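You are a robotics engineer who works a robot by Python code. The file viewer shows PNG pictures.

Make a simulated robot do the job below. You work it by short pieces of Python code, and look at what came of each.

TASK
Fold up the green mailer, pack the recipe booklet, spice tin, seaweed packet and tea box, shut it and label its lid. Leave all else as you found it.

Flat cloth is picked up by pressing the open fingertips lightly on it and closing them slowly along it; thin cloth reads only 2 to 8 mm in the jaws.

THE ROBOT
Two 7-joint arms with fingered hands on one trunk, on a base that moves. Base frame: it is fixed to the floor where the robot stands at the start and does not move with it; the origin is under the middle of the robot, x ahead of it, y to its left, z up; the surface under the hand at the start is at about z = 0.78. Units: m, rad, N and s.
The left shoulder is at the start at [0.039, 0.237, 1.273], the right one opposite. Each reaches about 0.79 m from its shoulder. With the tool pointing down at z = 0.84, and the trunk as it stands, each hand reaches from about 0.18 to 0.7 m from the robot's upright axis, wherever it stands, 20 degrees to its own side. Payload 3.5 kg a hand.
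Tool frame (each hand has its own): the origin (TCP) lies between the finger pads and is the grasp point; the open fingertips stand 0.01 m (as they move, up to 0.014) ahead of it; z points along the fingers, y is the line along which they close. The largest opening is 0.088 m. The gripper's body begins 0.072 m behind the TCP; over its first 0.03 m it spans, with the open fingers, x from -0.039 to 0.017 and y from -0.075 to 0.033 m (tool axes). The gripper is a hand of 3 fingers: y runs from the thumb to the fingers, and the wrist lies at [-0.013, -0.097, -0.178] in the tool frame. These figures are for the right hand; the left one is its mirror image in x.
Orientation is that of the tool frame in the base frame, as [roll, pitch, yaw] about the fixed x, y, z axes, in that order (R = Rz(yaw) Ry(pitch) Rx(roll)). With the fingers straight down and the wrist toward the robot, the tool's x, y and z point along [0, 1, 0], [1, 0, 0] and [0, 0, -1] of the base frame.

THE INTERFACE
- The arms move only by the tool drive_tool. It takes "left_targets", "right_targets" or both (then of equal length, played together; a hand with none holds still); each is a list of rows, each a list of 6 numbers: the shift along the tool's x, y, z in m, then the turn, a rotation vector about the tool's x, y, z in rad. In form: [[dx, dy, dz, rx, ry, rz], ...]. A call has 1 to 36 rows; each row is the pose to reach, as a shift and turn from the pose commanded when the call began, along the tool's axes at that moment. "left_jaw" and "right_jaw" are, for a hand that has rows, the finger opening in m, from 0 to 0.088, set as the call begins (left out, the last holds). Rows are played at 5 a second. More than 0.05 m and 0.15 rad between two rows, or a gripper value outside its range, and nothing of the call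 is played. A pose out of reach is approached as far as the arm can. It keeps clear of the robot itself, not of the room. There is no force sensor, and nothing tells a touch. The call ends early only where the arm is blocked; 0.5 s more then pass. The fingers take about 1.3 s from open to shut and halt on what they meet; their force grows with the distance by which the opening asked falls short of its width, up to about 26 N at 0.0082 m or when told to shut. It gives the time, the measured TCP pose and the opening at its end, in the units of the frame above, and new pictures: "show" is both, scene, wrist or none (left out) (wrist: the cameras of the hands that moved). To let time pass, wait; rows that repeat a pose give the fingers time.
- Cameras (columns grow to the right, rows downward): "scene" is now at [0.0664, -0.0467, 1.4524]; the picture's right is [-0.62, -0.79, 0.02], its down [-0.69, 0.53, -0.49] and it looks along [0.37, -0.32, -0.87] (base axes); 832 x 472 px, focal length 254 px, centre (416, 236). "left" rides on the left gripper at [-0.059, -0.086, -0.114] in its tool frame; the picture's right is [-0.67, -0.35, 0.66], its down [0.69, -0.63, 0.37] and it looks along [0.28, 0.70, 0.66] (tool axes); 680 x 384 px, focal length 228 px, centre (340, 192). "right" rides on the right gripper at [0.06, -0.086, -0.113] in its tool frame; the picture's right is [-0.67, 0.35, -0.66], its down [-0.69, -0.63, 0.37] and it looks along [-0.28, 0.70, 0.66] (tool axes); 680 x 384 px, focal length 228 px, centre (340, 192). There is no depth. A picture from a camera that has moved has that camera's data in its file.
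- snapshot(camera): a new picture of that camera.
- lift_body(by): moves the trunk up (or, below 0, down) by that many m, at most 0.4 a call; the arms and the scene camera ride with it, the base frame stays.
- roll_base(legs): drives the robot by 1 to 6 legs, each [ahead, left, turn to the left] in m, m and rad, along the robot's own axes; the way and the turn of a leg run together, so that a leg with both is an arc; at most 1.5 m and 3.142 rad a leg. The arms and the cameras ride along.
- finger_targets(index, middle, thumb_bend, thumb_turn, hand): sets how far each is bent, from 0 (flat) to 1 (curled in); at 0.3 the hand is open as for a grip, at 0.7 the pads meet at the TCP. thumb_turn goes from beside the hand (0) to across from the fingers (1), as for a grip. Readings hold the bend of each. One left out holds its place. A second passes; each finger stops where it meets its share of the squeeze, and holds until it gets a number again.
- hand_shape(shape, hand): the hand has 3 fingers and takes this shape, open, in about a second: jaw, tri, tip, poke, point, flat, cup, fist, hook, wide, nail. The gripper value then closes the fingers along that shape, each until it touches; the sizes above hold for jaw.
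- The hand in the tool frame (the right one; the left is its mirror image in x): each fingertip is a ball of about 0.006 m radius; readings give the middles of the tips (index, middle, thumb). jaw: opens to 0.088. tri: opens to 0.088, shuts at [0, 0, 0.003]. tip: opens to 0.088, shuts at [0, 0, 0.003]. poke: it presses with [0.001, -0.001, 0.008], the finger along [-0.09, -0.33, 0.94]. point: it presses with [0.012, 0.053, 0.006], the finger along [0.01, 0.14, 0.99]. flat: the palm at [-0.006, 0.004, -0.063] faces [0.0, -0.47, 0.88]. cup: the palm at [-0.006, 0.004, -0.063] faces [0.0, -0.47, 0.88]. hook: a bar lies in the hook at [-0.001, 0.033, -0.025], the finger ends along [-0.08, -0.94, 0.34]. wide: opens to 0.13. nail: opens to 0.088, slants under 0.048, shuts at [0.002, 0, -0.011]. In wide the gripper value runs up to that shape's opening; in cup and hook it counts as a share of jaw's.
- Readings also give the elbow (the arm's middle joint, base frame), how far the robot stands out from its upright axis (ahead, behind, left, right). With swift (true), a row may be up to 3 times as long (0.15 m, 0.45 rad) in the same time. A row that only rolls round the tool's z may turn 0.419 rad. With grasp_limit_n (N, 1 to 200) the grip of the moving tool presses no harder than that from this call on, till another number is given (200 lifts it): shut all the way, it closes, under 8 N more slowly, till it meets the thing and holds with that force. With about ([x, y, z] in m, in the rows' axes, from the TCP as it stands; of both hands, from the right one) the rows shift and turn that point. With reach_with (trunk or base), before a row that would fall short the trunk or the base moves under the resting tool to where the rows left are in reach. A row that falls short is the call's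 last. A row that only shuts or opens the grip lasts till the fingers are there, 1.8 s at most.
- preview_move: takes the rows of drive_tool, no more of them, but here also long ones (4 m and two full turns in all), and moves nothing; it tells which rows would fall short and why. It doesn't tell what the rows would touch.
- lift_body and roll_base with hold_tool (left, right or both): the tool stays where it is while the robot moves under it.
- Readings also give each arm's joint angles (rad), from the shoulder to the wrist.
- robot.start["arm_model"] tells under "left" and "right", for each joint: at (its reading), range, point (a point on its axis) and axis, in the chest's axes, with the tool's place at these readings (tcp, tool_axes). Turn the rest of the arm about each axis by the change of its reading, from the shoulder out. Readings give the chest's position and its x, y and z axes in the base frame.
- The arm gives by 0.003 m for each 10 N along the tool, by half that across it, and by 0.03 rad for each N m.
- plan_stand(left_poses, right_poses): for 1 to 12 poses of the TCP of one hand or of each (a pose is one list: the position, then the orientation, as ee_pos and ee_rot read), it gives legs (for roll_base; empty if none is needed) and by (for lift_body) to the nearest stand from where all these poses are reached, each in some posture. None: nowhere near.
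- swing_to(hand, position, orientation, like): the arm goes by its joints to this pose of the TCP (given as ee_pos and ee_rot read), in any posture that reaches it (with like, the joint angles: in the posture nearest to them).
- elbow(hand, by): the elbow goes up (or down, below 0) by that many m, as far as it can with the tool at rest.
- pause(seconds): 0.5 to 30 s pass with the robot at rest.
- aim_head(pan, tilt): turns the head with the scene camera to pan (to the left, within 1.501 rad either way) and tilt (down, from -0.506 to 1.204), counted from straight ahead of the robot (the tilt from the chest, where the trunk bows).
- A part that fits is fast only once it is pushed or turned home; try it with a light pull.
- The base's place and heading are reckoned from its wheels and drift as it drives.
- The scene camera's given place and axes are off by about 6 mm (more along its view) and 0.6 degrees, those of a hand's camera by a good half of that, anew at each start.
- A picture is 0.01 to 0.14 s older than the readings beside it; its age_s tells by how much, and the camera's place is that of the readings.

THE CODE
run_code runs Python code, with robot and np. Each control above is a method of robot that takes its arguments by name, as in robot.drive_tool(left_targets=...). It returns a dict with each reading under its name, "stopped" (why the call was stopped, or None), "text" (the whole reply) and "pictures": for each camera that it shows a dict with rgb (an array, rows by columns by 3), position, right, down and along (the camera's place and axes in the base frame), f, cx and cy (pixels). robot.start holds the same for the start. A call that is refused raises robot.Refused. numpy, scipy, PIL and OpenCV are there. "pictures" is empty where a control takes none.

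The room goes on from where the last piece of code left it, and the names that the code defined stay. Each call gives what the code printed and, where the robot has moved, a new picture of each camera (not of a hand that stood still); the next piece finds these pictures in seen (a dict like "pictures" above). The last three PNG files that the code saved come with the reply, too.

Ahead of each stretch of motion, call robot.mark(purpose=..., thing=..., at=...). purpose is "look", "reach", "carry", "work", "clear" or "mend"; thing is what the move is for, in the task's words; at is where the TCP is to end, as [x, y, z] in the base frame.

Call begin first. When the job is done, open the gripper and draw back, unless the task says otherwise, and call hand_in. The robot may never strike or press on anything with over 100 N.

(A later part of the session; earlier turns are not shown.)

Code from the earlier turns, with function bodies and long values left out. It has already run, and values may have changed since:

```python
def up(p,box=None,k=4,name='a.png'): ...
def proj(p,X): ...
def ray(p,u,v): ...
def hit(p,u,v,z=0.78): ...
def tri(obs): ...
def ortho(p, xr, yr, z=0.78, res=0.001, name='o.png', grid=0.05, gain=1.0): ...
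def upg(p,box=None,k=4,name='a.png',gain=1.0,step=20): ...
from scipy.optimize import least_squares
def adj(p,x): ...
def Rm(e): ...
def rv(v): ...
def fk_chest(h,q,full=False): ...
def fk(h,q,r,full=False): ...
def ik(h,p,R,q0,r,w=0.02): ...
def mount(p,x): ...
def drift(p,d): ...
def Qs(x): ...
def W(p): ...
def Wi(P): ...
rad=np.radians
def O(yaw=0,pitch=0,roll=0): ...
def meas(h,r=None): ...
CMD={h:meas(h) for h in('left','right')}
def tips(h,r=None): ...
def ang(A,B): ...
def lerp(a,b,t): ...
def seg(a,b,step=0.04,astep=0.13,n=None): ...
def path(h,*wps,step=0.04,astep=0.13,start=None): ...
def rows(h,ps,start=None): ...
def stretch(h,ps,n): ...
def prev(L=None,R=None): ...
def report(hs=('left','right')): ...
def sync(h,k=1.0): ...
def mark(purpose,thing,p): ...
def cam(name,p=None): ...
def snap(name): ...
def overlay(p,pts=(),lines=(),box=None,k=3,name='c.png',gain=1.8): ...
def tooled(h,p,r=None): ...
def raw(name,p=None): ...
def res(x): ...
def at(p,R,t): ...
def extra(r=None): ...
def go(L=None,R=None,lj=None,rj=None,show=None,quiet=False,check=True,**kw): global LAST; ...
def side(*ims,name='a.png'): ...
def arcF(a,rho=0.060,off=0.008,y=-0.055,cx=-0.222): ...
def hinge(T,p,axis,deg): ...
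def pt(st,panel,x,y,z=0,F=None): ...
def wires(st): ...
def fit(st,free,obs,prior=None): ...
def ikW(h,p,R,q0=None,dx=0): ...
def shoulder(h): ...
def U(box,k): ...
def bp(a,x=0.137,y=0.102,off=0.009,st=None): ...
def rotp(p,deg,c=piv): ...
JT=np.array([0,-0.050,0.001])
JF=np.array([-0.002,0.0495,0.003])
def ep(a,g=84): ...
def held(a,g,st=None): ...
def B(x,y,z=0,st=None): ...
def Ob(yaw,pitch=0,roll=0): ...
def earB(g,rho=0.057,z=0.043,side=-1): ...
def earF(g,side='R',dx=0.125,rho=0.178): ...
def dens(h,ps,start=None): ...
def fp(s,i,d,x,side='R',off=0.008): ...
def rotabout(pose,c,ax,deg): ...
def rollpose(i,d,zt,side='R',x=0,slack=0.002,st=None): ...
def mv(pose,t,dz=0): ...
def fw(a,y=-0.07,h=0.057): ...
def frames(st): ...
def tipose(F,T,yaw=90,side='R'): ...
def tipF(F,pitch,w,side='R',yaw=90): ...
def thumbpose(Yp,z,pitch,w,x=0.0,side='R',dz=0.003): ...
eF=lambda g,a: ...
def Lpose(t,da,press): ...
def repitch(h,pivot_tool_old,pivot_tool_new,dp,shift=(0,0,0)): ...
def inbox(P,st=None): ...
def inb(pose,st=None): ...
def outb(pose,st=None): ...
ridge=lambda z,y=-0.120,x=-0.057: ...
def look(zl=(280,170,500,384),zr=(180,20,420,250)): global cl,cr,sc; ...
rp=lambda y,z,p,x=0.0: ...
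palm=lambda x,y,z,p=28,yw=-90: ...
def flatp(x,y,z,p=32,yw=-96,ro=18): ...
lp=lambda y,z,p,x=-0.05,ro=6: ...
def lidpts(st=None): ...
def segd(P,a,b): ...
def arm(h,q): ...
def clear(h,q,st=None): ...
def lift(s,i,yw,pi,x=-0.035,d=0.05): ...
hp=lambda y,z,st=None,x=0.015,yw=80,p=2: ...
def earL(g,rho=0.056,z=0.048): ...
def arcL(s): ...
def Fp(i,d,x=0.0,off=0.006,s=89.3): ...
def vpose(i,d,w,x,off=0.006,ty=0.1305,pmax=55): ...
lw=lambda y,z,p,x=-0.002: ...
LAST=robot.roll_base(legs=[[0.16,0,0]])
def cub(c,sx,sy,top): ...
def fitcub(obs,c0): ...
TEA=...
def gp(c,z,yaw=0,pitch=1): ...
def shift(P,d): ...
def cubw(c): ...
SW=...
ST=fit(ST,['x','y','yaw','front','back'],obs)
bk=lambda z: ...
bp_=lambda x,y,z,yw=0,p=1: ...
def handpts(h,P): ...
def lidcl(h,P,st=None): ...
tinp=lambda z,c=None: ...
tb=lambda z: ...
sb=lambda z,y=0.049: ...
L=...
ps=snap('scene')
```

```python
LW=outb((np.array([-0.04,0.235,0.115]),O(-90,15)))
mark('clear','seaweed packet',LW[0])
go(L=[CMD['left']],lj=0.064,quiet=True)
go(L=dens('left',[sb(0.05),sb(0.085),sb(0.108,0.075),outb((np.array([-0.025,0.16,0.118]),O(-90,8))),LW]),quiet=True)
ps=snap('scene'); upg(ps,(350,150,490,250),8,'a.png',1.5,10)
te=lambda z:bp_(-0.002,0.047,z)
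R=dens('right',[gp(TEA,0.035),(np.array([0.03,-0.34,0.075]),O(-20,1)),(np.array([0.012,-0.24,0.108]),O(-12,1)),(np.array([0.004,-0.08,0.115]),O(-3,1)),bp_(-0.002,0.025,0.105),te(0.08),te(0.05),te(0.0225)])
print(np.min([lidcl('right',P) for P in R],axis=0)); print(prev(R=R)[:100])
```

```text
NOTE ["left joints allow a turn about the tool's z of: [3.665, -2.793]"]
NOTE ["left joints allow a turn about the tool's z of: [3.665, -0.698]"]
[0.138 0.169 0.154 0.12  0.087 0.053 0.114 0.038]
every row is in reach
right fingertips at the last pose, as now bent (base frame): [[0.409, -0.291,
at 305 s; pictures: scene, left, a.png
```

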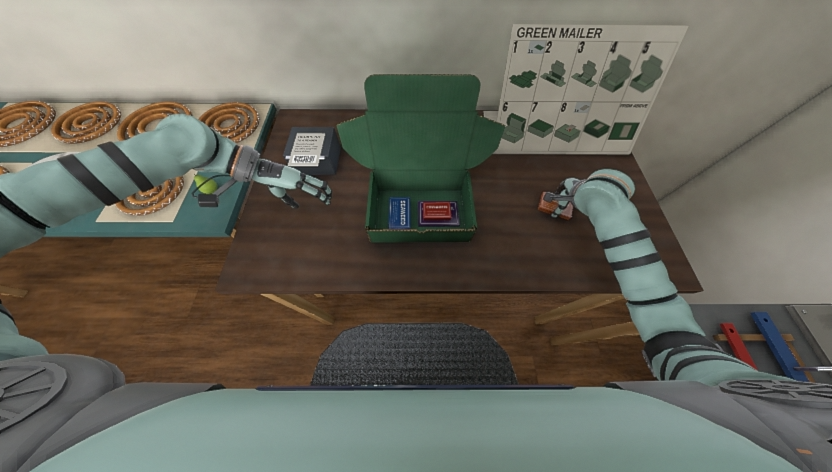

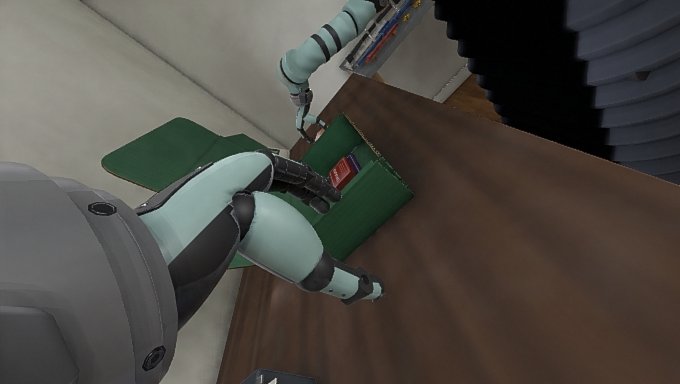

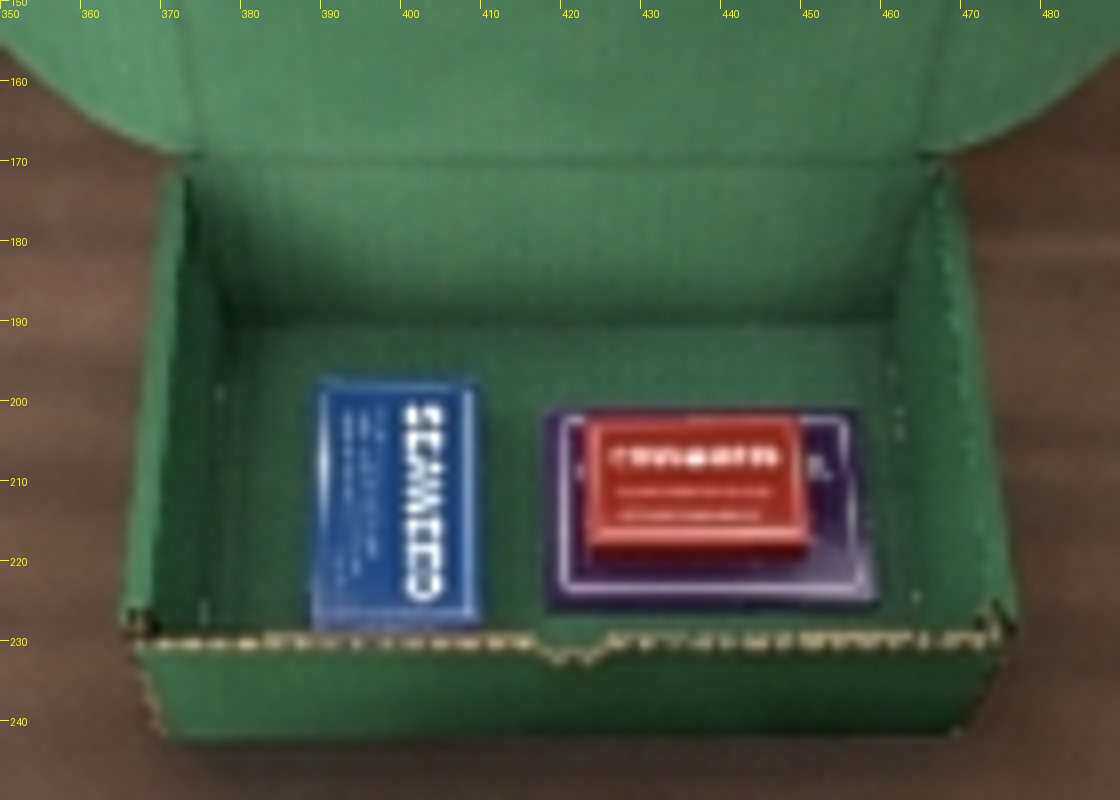

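```python
mark('carry','tea box',te(0.0225)[0])
go(R=R)
pl=snap('left'); ps=snap('scene')
overlay(pl,[],wires(ST),(80,60,460,300),3,'a.png',1.8)
```

```text
NOTE ["right joints allow a turn about the tool's z of: [0.698, -2.967]"]
t 309.3
right tcp [0.0047 0.0417 0.0234] err mm [-2.1 -0.   0.9] rot [ 0.1  0.1 -0.1] open 0.0477 jaw [0.5, 0.5, 0.47, 1.0]
   tipsW [[0.0333, 0.0475, 0.0207], [0.0333, 0.0333, 0.0205], [-0.0286, 0.0408, 0.0202]] tool [[0.0055, 0.0286, 0.0032], [-0.0087, 0.0285, 0.0033], [-0.0007, -0.0334, 0.0027]] q [0.833, 0.22, -0.981, 1.67, 0.709, -1.909, 1.819]
at 309 s; pictures: scene, right, a.png
```

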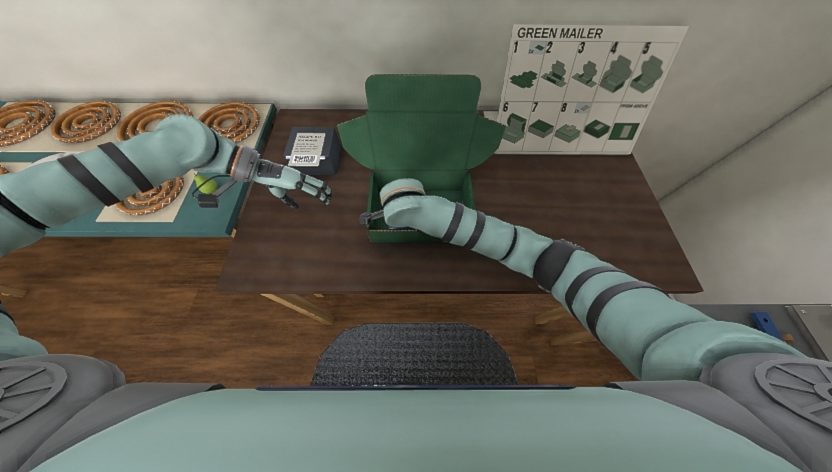

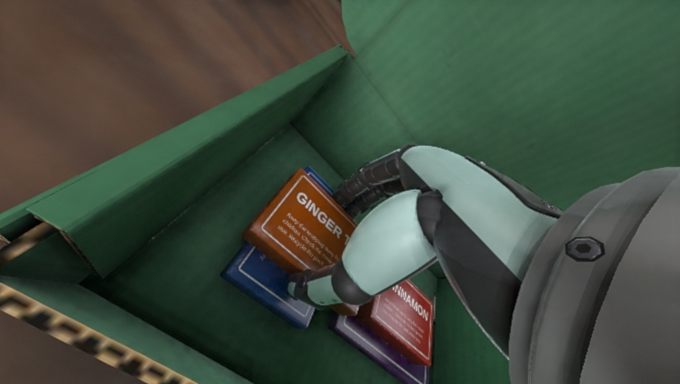

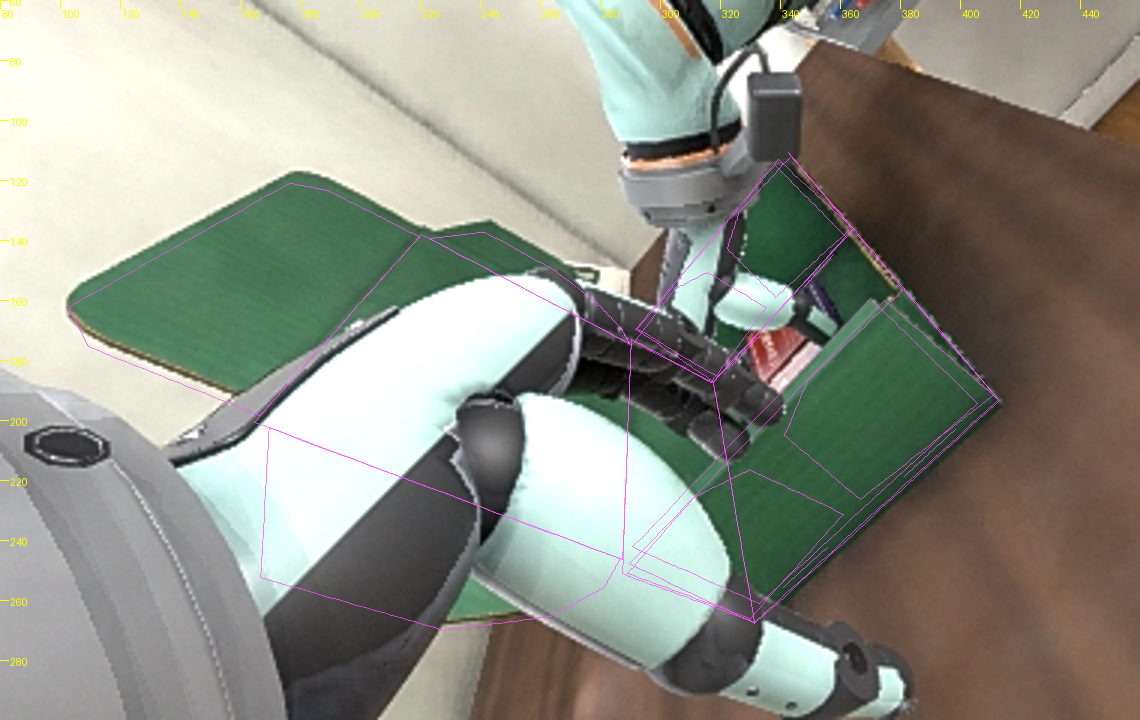

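```python
def hingept(st=None):
    st=st or ST; b=rad(st['back']); return np.array([0.0807+0.074*np.cos(b),0.074*np.sin(b)])
def chain(e,th,s=0.069,st=None):
    "lid elevation e (0 shut, 90 upright), tuck fold th -> crease, point s along the tuck (box X,z)"
    h=hingept(st); c=h+0.1533*np.array([-np.cos(rad(e)),np.sin(rad(e))]); return c,c+s*np.array([-np.cos(rad(e-th)),np.sin(rad(e-th))])
NOTCH=np.array([0,0.018,-0.055])
def tk(e,th,P,back=0.0,y=-0.025):
    c,t=chain(e,th); return outb(at([t[0],y,t[1]],O(0,P),NOTCH+[0,0,back]))
lw=lambda z:outb((np.array([-0.04,0.119,z]),O(-90,14)))
Rup=dens('right',[te(0.05),bp_(-0.004,0.04,0.1,0,6),bp_(-0.005,0.01,0.19,0,24),bp_(0.025,-0.02,0.29,0,38),tk(96.3,0,40,0.075)])
S1=[tk(96.3,0,42,0.035),tk(95,0,44,0.008),tk(94,15,45),tk(96,35,47),tk(99,55,52),tk(103,75,59),tk(107,95,66),tk(111,112,74)]
print(prev(R=(Rup+dens('right',S1,start=Rup[-1]))[:36])[:400])
print(len(Rup),np.min([lidcl('right',P) for P in Rup],axis=0))
for P in S1: print([np.round(inbox(p)[[0,2]],3).tolist() for p,r in handpts('right',P)[:4]],'thumb',inbox(P[0]+P[1]@JT).round(3),'fing',inbox(P[0]+P[1]@JF).round(3))
Lh=dens('left',[outb((np.array([-0.04,0.16,0.112]),O(-90,14))),lw(0.095),lw(0.061)])
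print(prev(L=Lh)[:200])
```

```text
every row is in reach
right fingertips at the last pose, as now bent (base frame): [[0.508, -0.374, 0.993], [0.507, -0.388, 0.993], [0.491, -0.378, 0.934]]
11 [0.145 0.178 0.156 0.123 0.084 0.056 0.081 0.037]
[[-0.026, 0.294], [-0.047, 0.311], [-0.078, 0.335], [-0.015, 0.32]] thumb [ 0.077 -0.025  0.233] fing [ 0.152 -0.027  0.298]
[[-0.012, 0.27], [-0.034, 0.287], [-0.066, 0.309], [-0.002, 0.297]] thumb [ 0.093 -0.025  0.213] fing [ 0.166 -0.027  0.281]
[[-0.028, 0.262], [-0.05, 0.278], [-0.082, 0.3], [-0.018, 0.289]] thumb [ 0.078 -0.025  0.207] fing [ 0.15  -0.027  0.275]
[[-0.042, 0.25], [-0.064, 0.265], [-0.097, 0.286], [-0.033, 0.277]] thumb [ 0.066 -0.025  0.198] fing [ 0.135 -0.027  0.27 ]
[[-0.047, 0.227], [-0.07, 0.24], [-0.105, 0.258], [-0.04, 0.255]] thumb [ 0.065 -0.025  0.185] fing [ 0.128 -0.027  0.262]
[[-0.041, 0.196], [-0.066, 0.207], [-0.102, 0.22], [-0.038, 0.225]] thumb [ 0.075 -0.025  0.168] fing [ 0.128 -0.027  0.252]
[[-0.029, 0.163], [-0.055, 0.17], [-0.093, 0.179], [-0.03, 0.192]] thumb [ 0.09  -0.025  0.15 ] fing [ 0.132 -0.027  0.24 ]
[[-0.01, 0.131], [-0.037, 0.135], [-0.075, 0.139], [-0.014, 0.16]] thumb [ 0.11  -0.025  0.135] fing [ 0.139 -0.027  0.23 ]
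every row is in reach
left fingertips at the last pose, as now bent (base frame): [[0.342, -0.253, 0.85], [0.356, -0.254, 0.851], [0.355, -0.179, 0.833]]
at 309 s; pictures: scene
```

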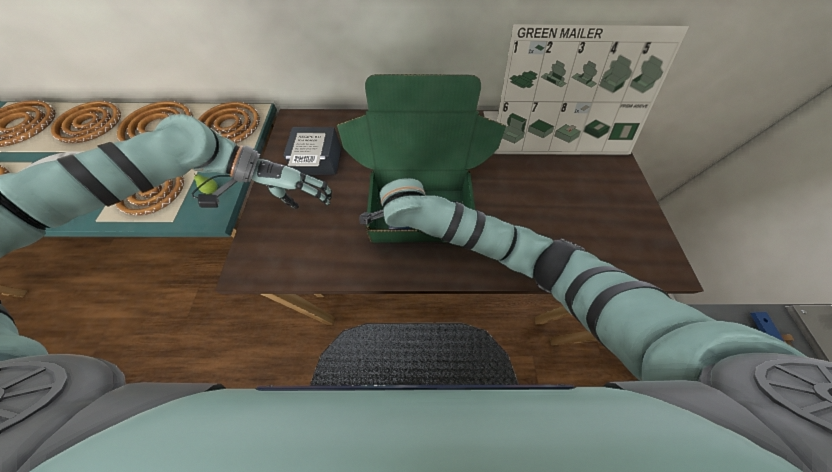

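```python
mark('clear','tea box',bp_(-0.004,0.04,0.1)[0])
go(R=[CMD['right']],rj=0.072,quiet=True)
Ra=dens('right',[te(0.05),bp_(-0.004,0.04,0.1,0,6)])
go(R=Ra,quiet=True)
mark('reach','green mailer',tk(96.3,0,42,0.035)[0])
Rb=dens('right',[bp_(-0.005,0.01,0.19,0,24),bp_(0.025,-0.02,0.29,0,38),tk(96.3,0,40,0.075),tk(96.3,0,42,0.035)])
Lb=dens('left',[outb((np.array([-0.04,0.2,0.115]),O(-90,14))),outb((np.array([-0.04,0.135,0.108]),O(-90,14))),lw(0.09),lw(0.061)])
go(L=Lb,R=Rb,rj=0.088,lj=0.05)
ps=snap('scene'); pl=snap('left'); pr=snap('right')
overlay(pl,[],wires(ST),None,2,'a.png',1.8); overlay(pr,[],wires(ST),None,2,'b.png',1.8)
```

```text
NOTE ["right joints allow a turn about the tool's z of: [0.698, -2.967]"]
NOTE ["right joints allow a turn about the tool's z of: [0.698, -5.585]"]
NOTE ["left joints allow a turn about the tool's z of: [2.618, -0.349]", "right joints allow a turn about the tool's z of: [1.222, -1.396]"]
t 314.3
left tcp [-0.0312  0.1147  0.0621] err mm [0.7 1.3 1.1] rot [-0.4  0.1  0. ] open 0.0502 jaw [0.47, 0.47, 0.47, 0.99]
   tipsW [[-0.0358, 0.0837, 0.066], [-0.022, 0.0848, 0.0666], [-0.0317, 0.1452, 0.0519]] tool [[-0.0049, 0.031, 0.0039], [0.0089, 0.0302, 0.0031], [-0.0001, -0.0321, 0.0023]] q [0.977, 1.042, -1.173, 1.785, 2.218, -0.794, -0.867]
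right tcp [ 0.1217 -0.0314  0.2681] err mm [-1.  -2.3  0.5] rot [0.1 0.3 0.2] open 0.0821 jaw [0.31, 0.3, 0.34, 0.97]
   tipsW [[0.1595, -0.0252, 0.2981], [0.1624, -0.0415, 0.2986], [0.086, -0.0319, 0.234]] tool [[0.0058, 0.0482, 0.0028], [-0.0106, 0.0505, 0.0042], [-0.0001, -0.0494, 0.0016]] q [1.115, 0.564, -0.911, 1.96, 0.426, -1.803, 1.799]
at 314 s; pictures: scene, right, left, a.png, b.png
```

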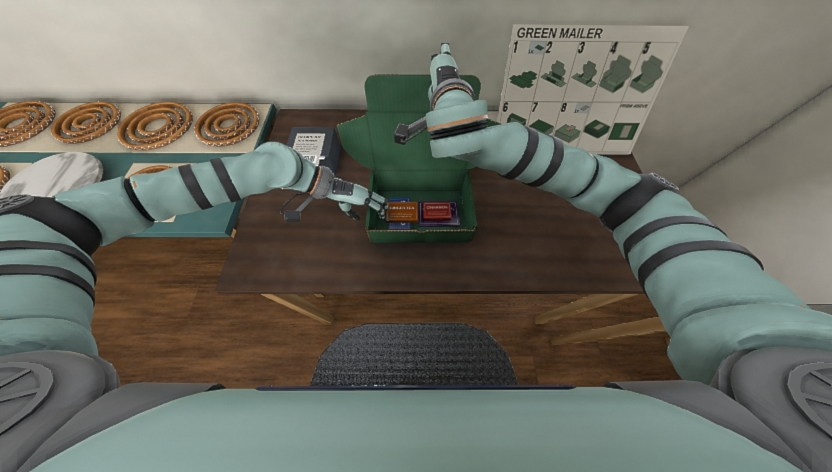

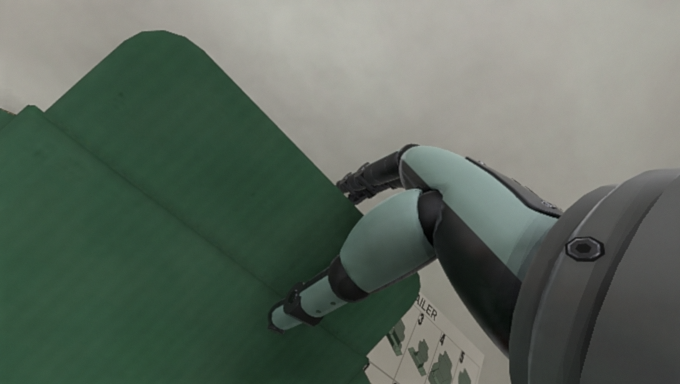

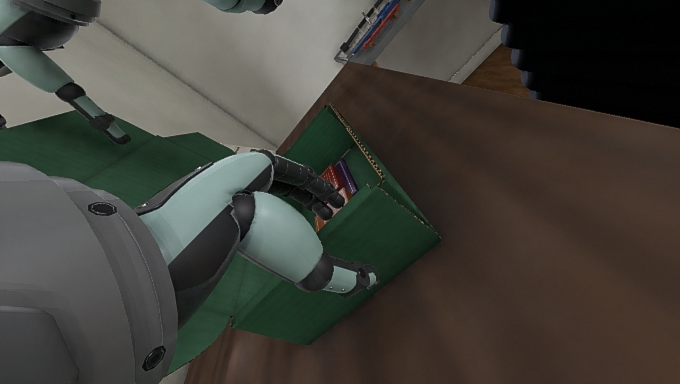

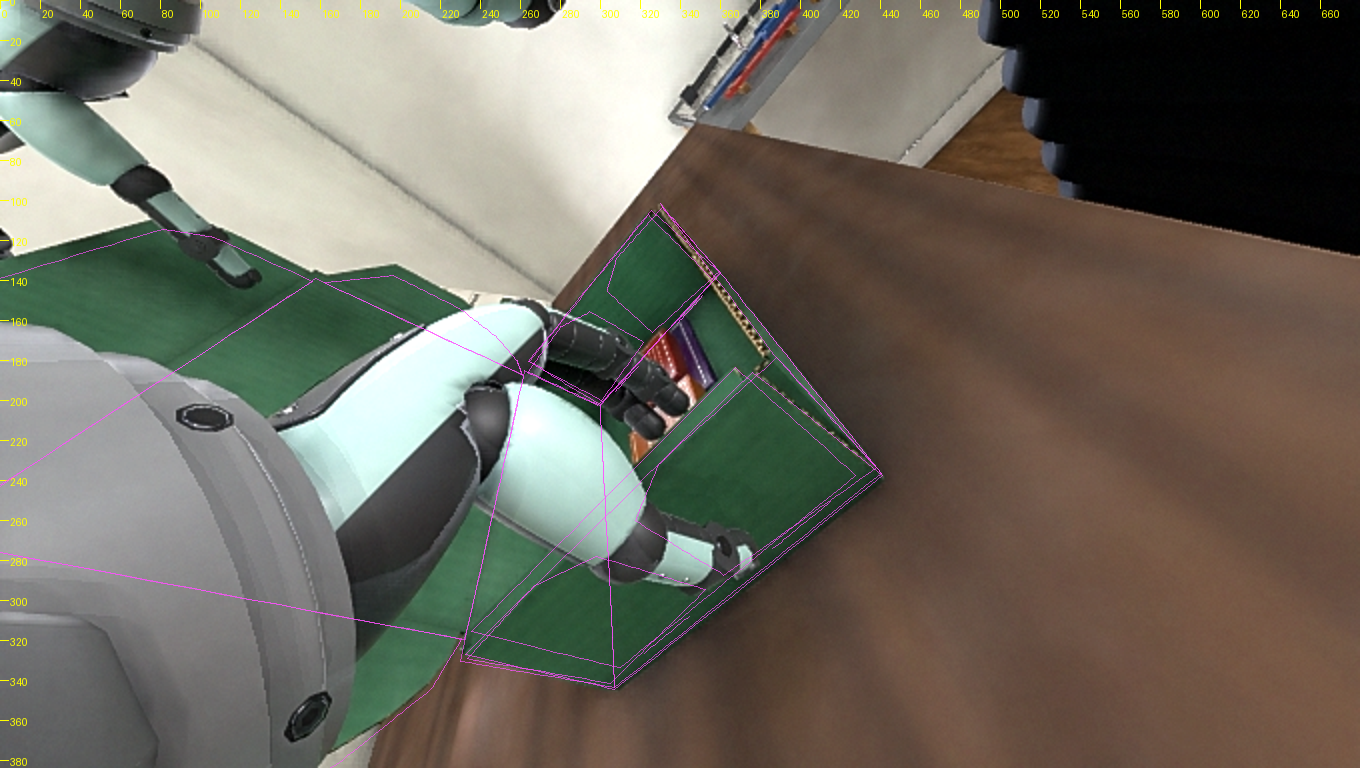

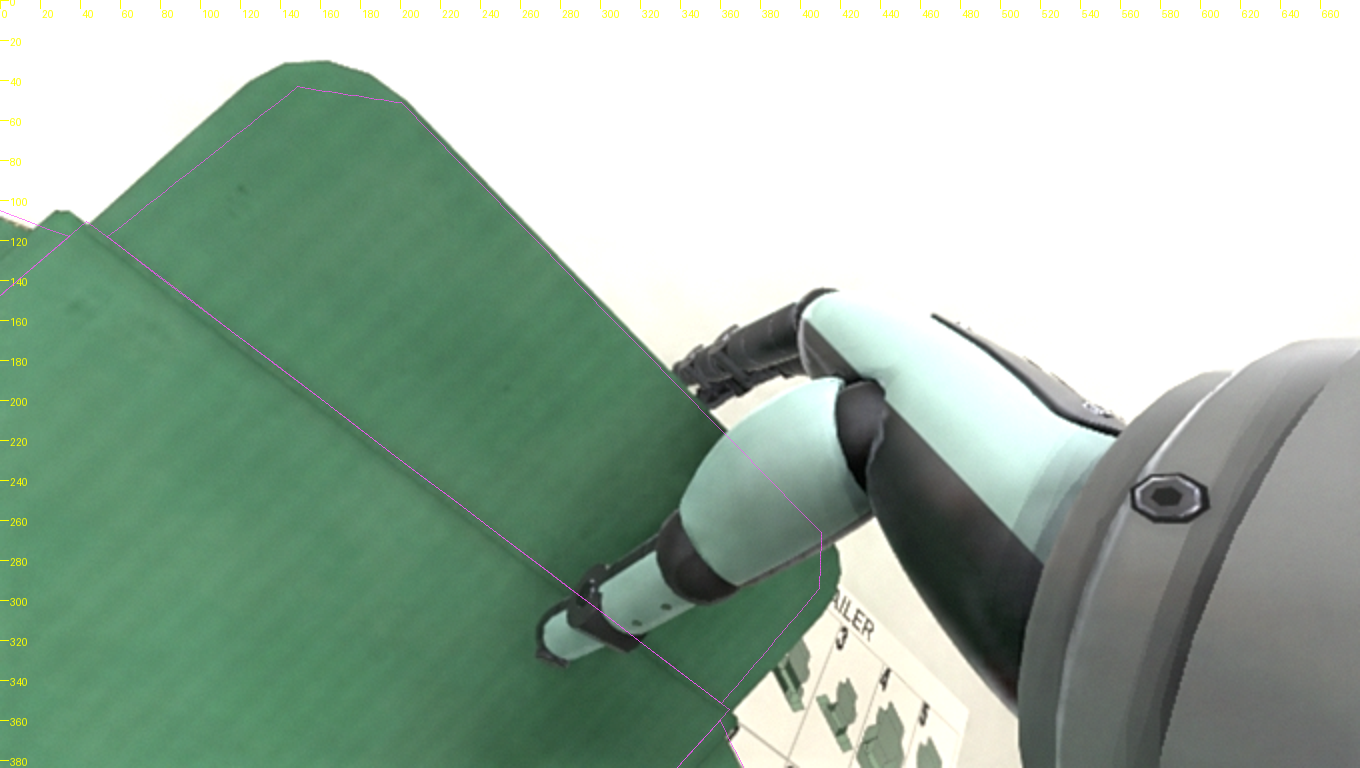

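```python
mark('work','green mailer',tk(99,55,52)[0])
go(L=[CMD['left']],lj=0.0,grasp_limit_n=18)
go(R=dens('right',[tk(95.5,0,43,0.018),tk(94.5,0,44,0.006),tk(94,15,45),tk(95,26,46),tk(96,36,47),tk(97.5,46,49),tk(99,55,52)]))
ps=snap('scene'); pl=snap('left'); pr=snap('right')
S_=dict(ST,lid=96.3-99,tuck=55)
overlay(pl,[],wires(S_),(0,0,460,384),2.5,'a.png',1.8); overlay(pr,[],wires(S_),None,2,'b.png',1.8)
```

```text
NOTE ["left joints allow a turn about the tool's z of: [2.618, -0.349]"]
t 316.6
left tcp [-0.0311  0.1147  0.0618] err mm [0.8 1.3 0.8] rot [-0.2  0.1 -0.1] open 0.004 jaw [0.69, 0.7, 0.66, 1.0]
   tipsW [[-0.0386, 0.1079, 0.0598], [-0.0206, 0.1067, 0.0598], [-0.0309, 0.1251, 0.0572]] tool [[-0.0075, 0.0061, 0.0036], [0.0105, 0.0074, 0.0039], [0.0003, -0.0112, 0.0019]] q [0.979, 1.042, -1.173, 1.785, 2.217, -0.794, -0.867]
NOTE ["right joints allow a turn about the tool's z of: [1.396, -2.269]"]
t 318.6
right tcp [ 0.1029 -0.0284  0.2277] err mm [-2.1  0.8  2.8] rot [0.2 0.5 0.2] open 0.0821 jaw [0.31, 0.3, 0.34, 0.97]
   tipsW [[0.135, -0.0223, 0.2637], [0.1377, -0.0387, 0.2646], [0.0734, -0.0287, 0.1881]] tool [[0.0058, 0.0482, 0.0028], [-0.0106, 0.0505, 0.0042], [-0.0001, -0.0494, 0.0016]] q [1.005, 0.567, -1.063, 1.976, 0.07, -1.742, 1.93]
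at 319 s; pictures: scene, right, left, a.png, b.png
```

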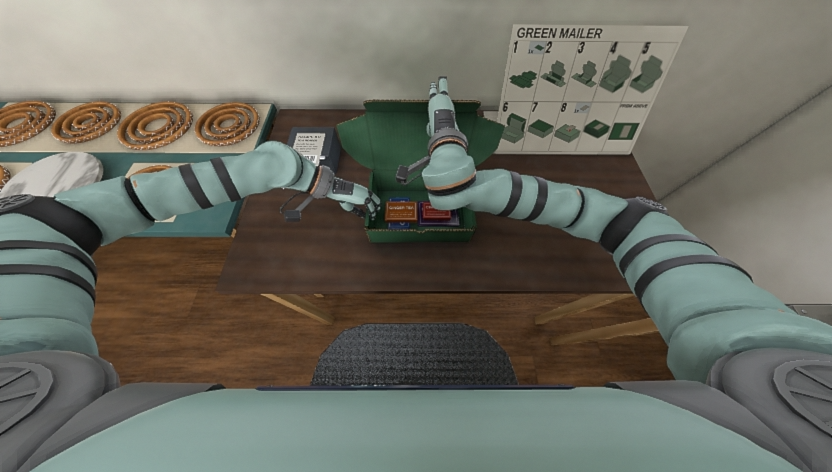

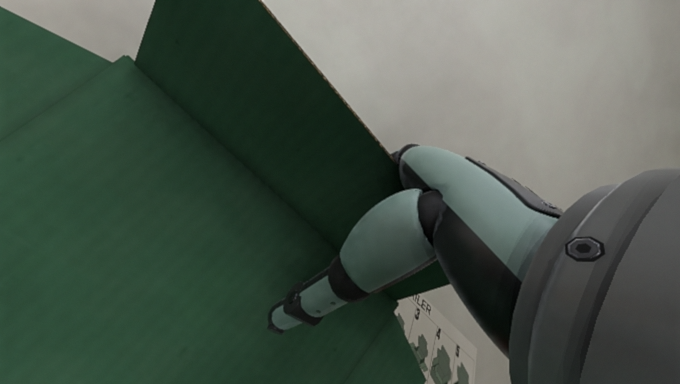

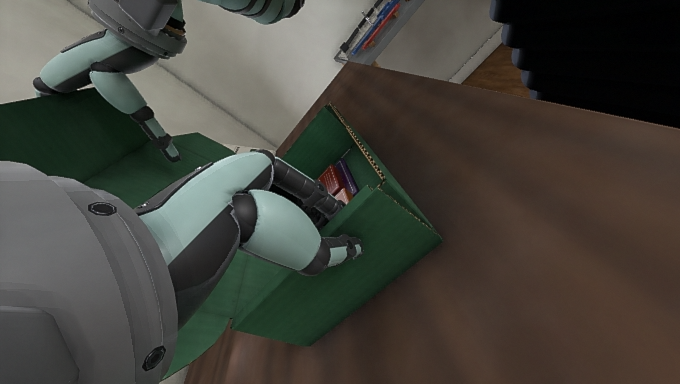

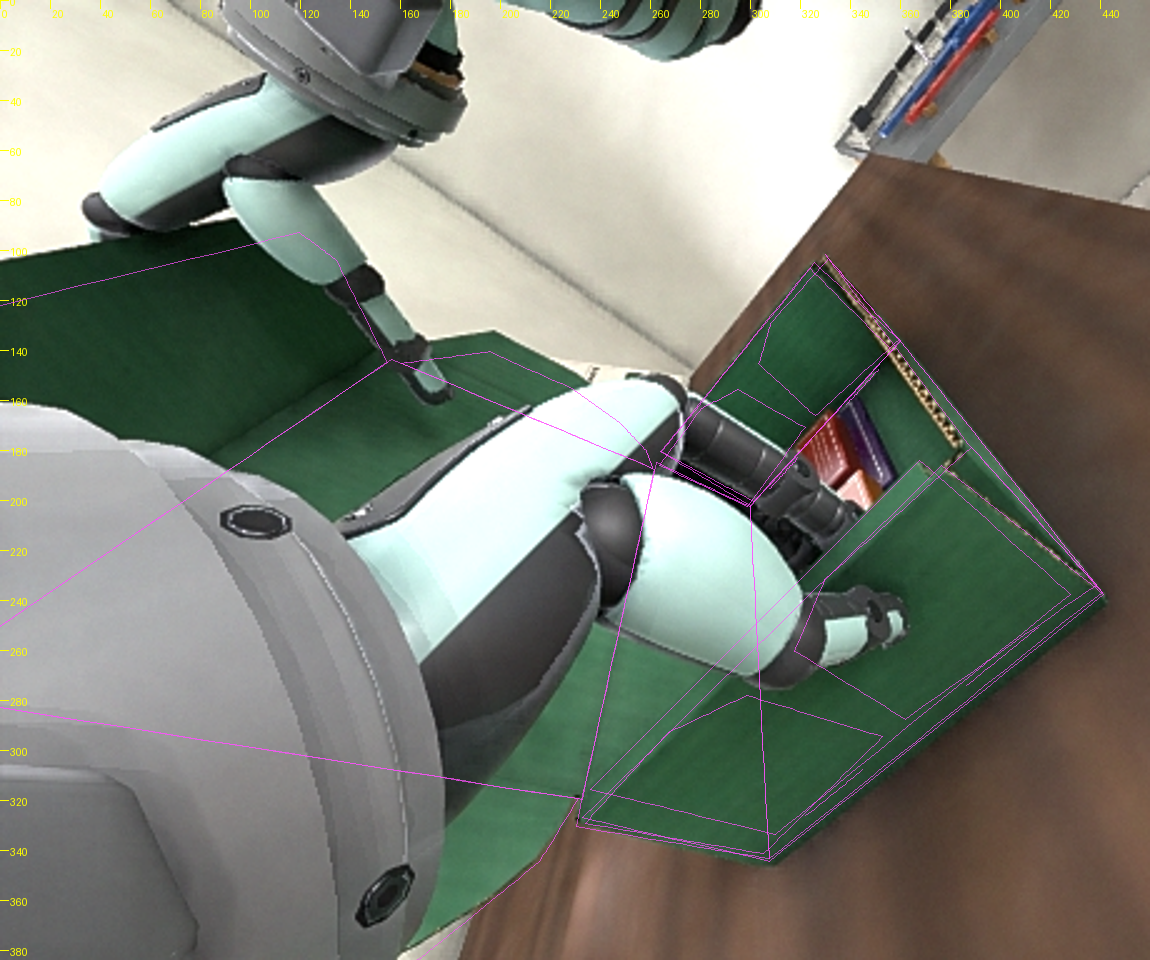

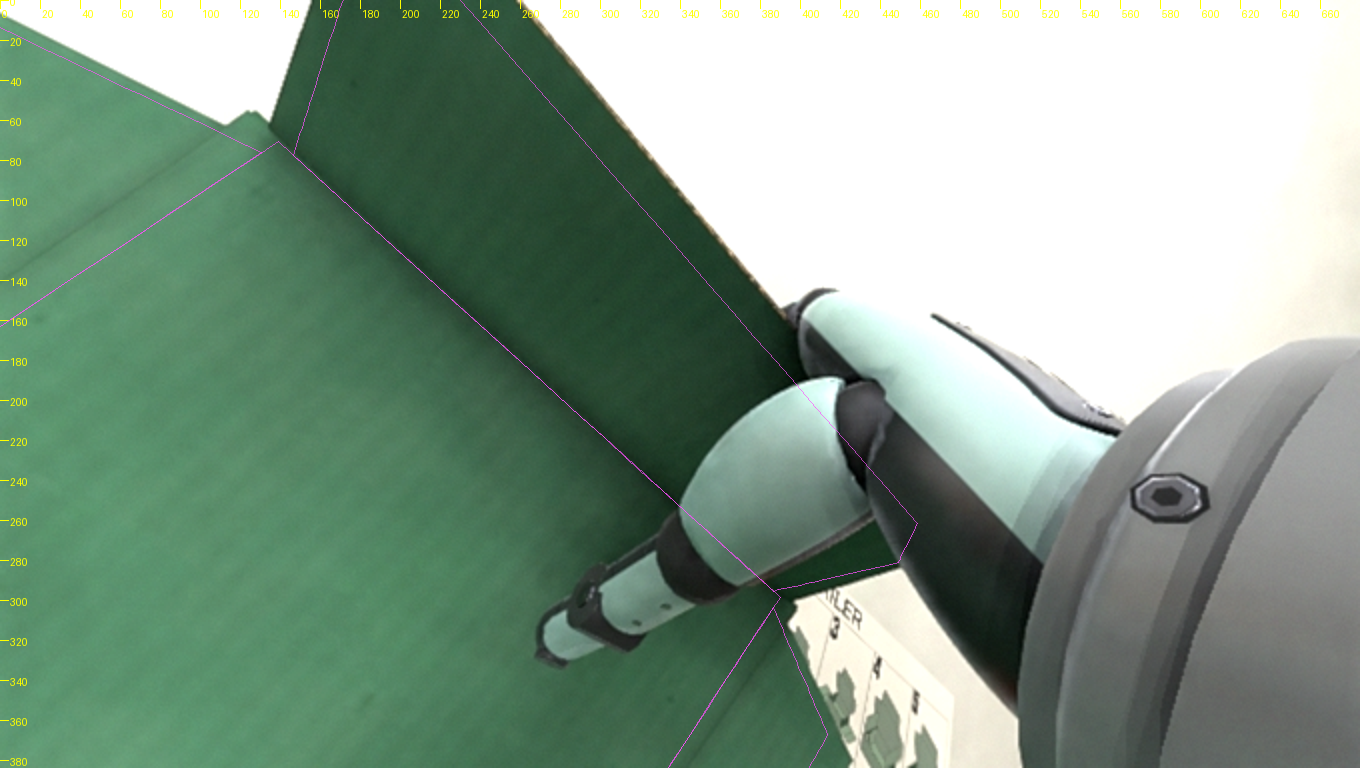

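```python
def lined(p,A,Bp,uv):
    "signed pixel distance of uv from the projected 3D line A-Bp"
    n=np.cross(A-p['position'],Bp-p['position']); n/=np.linalg.norm(n)
    d=np.asarray(p['along'])+np.asarray(p['right'])*(uv[0]-p['cx'])/p['f']+np.asarray(p['down'])*(uv[1]-p['cy'])/p['f']
    return p['f']*(n@d)/np.hypot(n@p['right'],n@p['down'])
def fitl(st,free,ptsobs=(),lineobs=(),show=True):
    def f(x):
        s=dict(st); s.update(zip(free,x)); F=frames(s); r=[]
        for p,uv,pan,a,b in ptsobs: r+=list(proj(p,pt(s,pan,a,b,F=F))-uv)
        for p,uv,pan,a,b in lineobs: r.append(lined(p,pt(s,pan,*a,F=F),pt(s,pan,*b,F=F),uv))
        return np.array(r)
    so=least_squares(f,[st[k] for k in free],x_scale=[0.001 if k in 'xyz' else 1 for k in free])
    s=dict(st); s.update(zip(free,[float(v) for v in so.x]))
    if show: print({k:round(s[k],4) for k in free},'res',so.fun.round(1))
    return s
TE=('tuck',(0.377,-0.1),(0.377,0.1)); TCr=('lid',(0.308,-0.1),(0.308,0.1))
S_=fitl(S_,['lid','tuck'],[(pr,(126,56),'lid',0.308,0.1145),(pr,(397,302),'lid',0.308,-0.1145)],[(pr,(262,0),*TE),(pr,(394,160),*TE),(pl,(0,104),*TE),(pl,(90,87),*TE),(ps,(400,100),*TE)])
M=meas('right'); E=pt(S_,'tuck',0.377,-0.025); print('edge in tool',(M[1].T@(E-M[0])).round(4))
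upg(ps,(320,60,520,250),5,'a.png',1.6,10); overlay(ps,[],wires(S_),(320,60,520,250),5,'a.png',1.6)
```

```text
{'lid': 1.5652, 'tuck': 41.2126} res [-0.8  0.6  3.1  4.6  0.5 -0.2  2.7  2.6  0.1]
edge in tool [-0.0006  0.0218 -0.0595]
at 319 s; pictures: a.png
```

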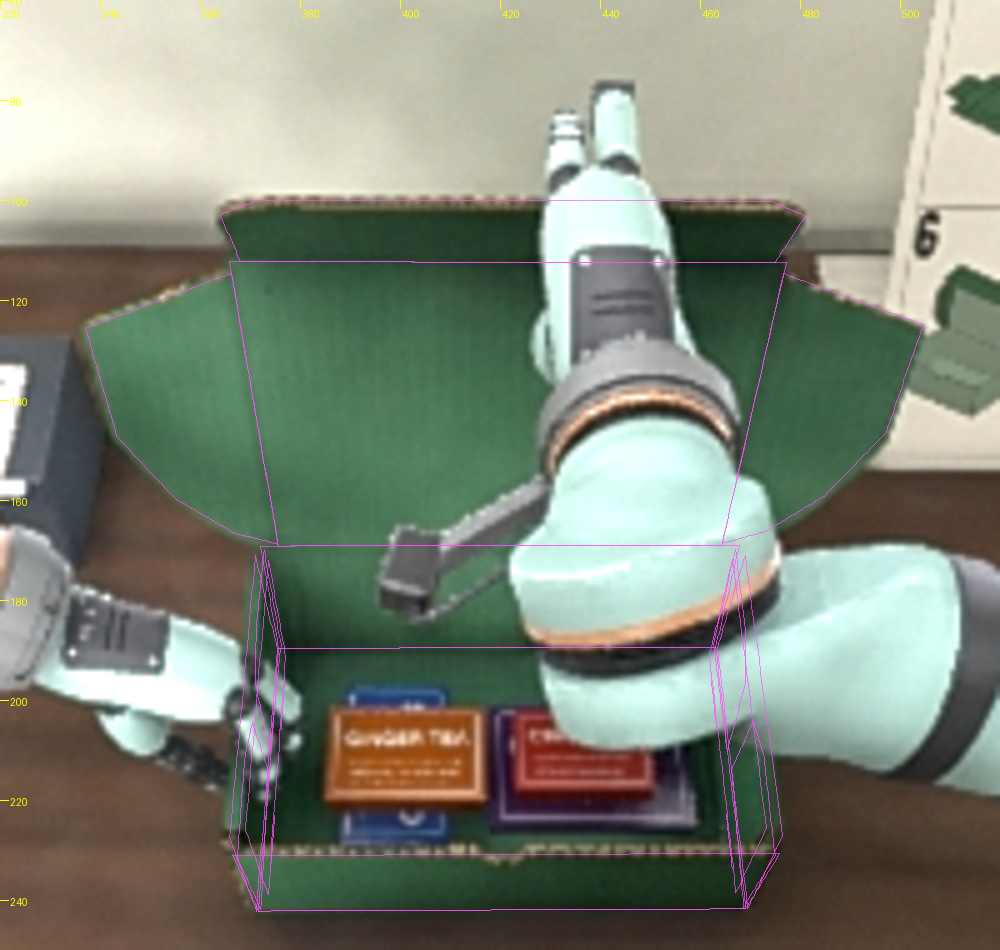

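```python
NOTCH=np.array([0,0.0235,-0.062])
R=dens('right',[tk(99,56,53),tk(101,68,57),tk(103,80,62),tk(105,92,68),tk(107,104,73)])
print([np.round(inbox(p)[[0,2]],3).tolist() for p,r in handpts('right',R[-1])[:4]],inbox(R[-1][0]+R[-1][1]@JT).round(3))
go(R=R)
ps=snap('scene'); pl=snap('left'); pr=snap('right')
S_=dict(ST,lid=96.3-107,tuck=104)
overlay(pl,[],wires(S_),(0,0,460,384),2.5,'a.png',1.8); overlay(pr,[],wires(S_),None,2,'b.png',1.8);overlay(ps,[],wires(S_),(320,60,520,250),5,'c.png',1.6)
```

```text
[[-0.016, 0.134], [-0.043, 0.138], [-0.081, 0.142], [-0.02, 0.162]] [ 0.103 -0.025  0.135]
NOTE ["right joints allow a turn about the tool's z of: [1.396, -2.618]"]
t 320.6
right tcp [ 0.1231 -0.0286  0.1844] err mm [-3.5  0.4  1.2] rot [-0.   0.3  0.3] open 0.0821 jaw [0.31, 0.3, 0.34, 0.97]
   tipsW [[0.1404, -0.0234, 0.2301], [0.1423, -0.0389, 0.2314], [0.1085, -0.0274, 0.1366]] tool [[0.0049, 0.0488, 0.0029], [-0.0106, 0.0505, 0.0042], [0.0014, -0.05, 0.0003]] q [0.96, 0.506, -1.274, 1.655, -0.52, -1.653, 2.297]
at 321 s; pictures: scene, right, a.png, b.png, c.png
```

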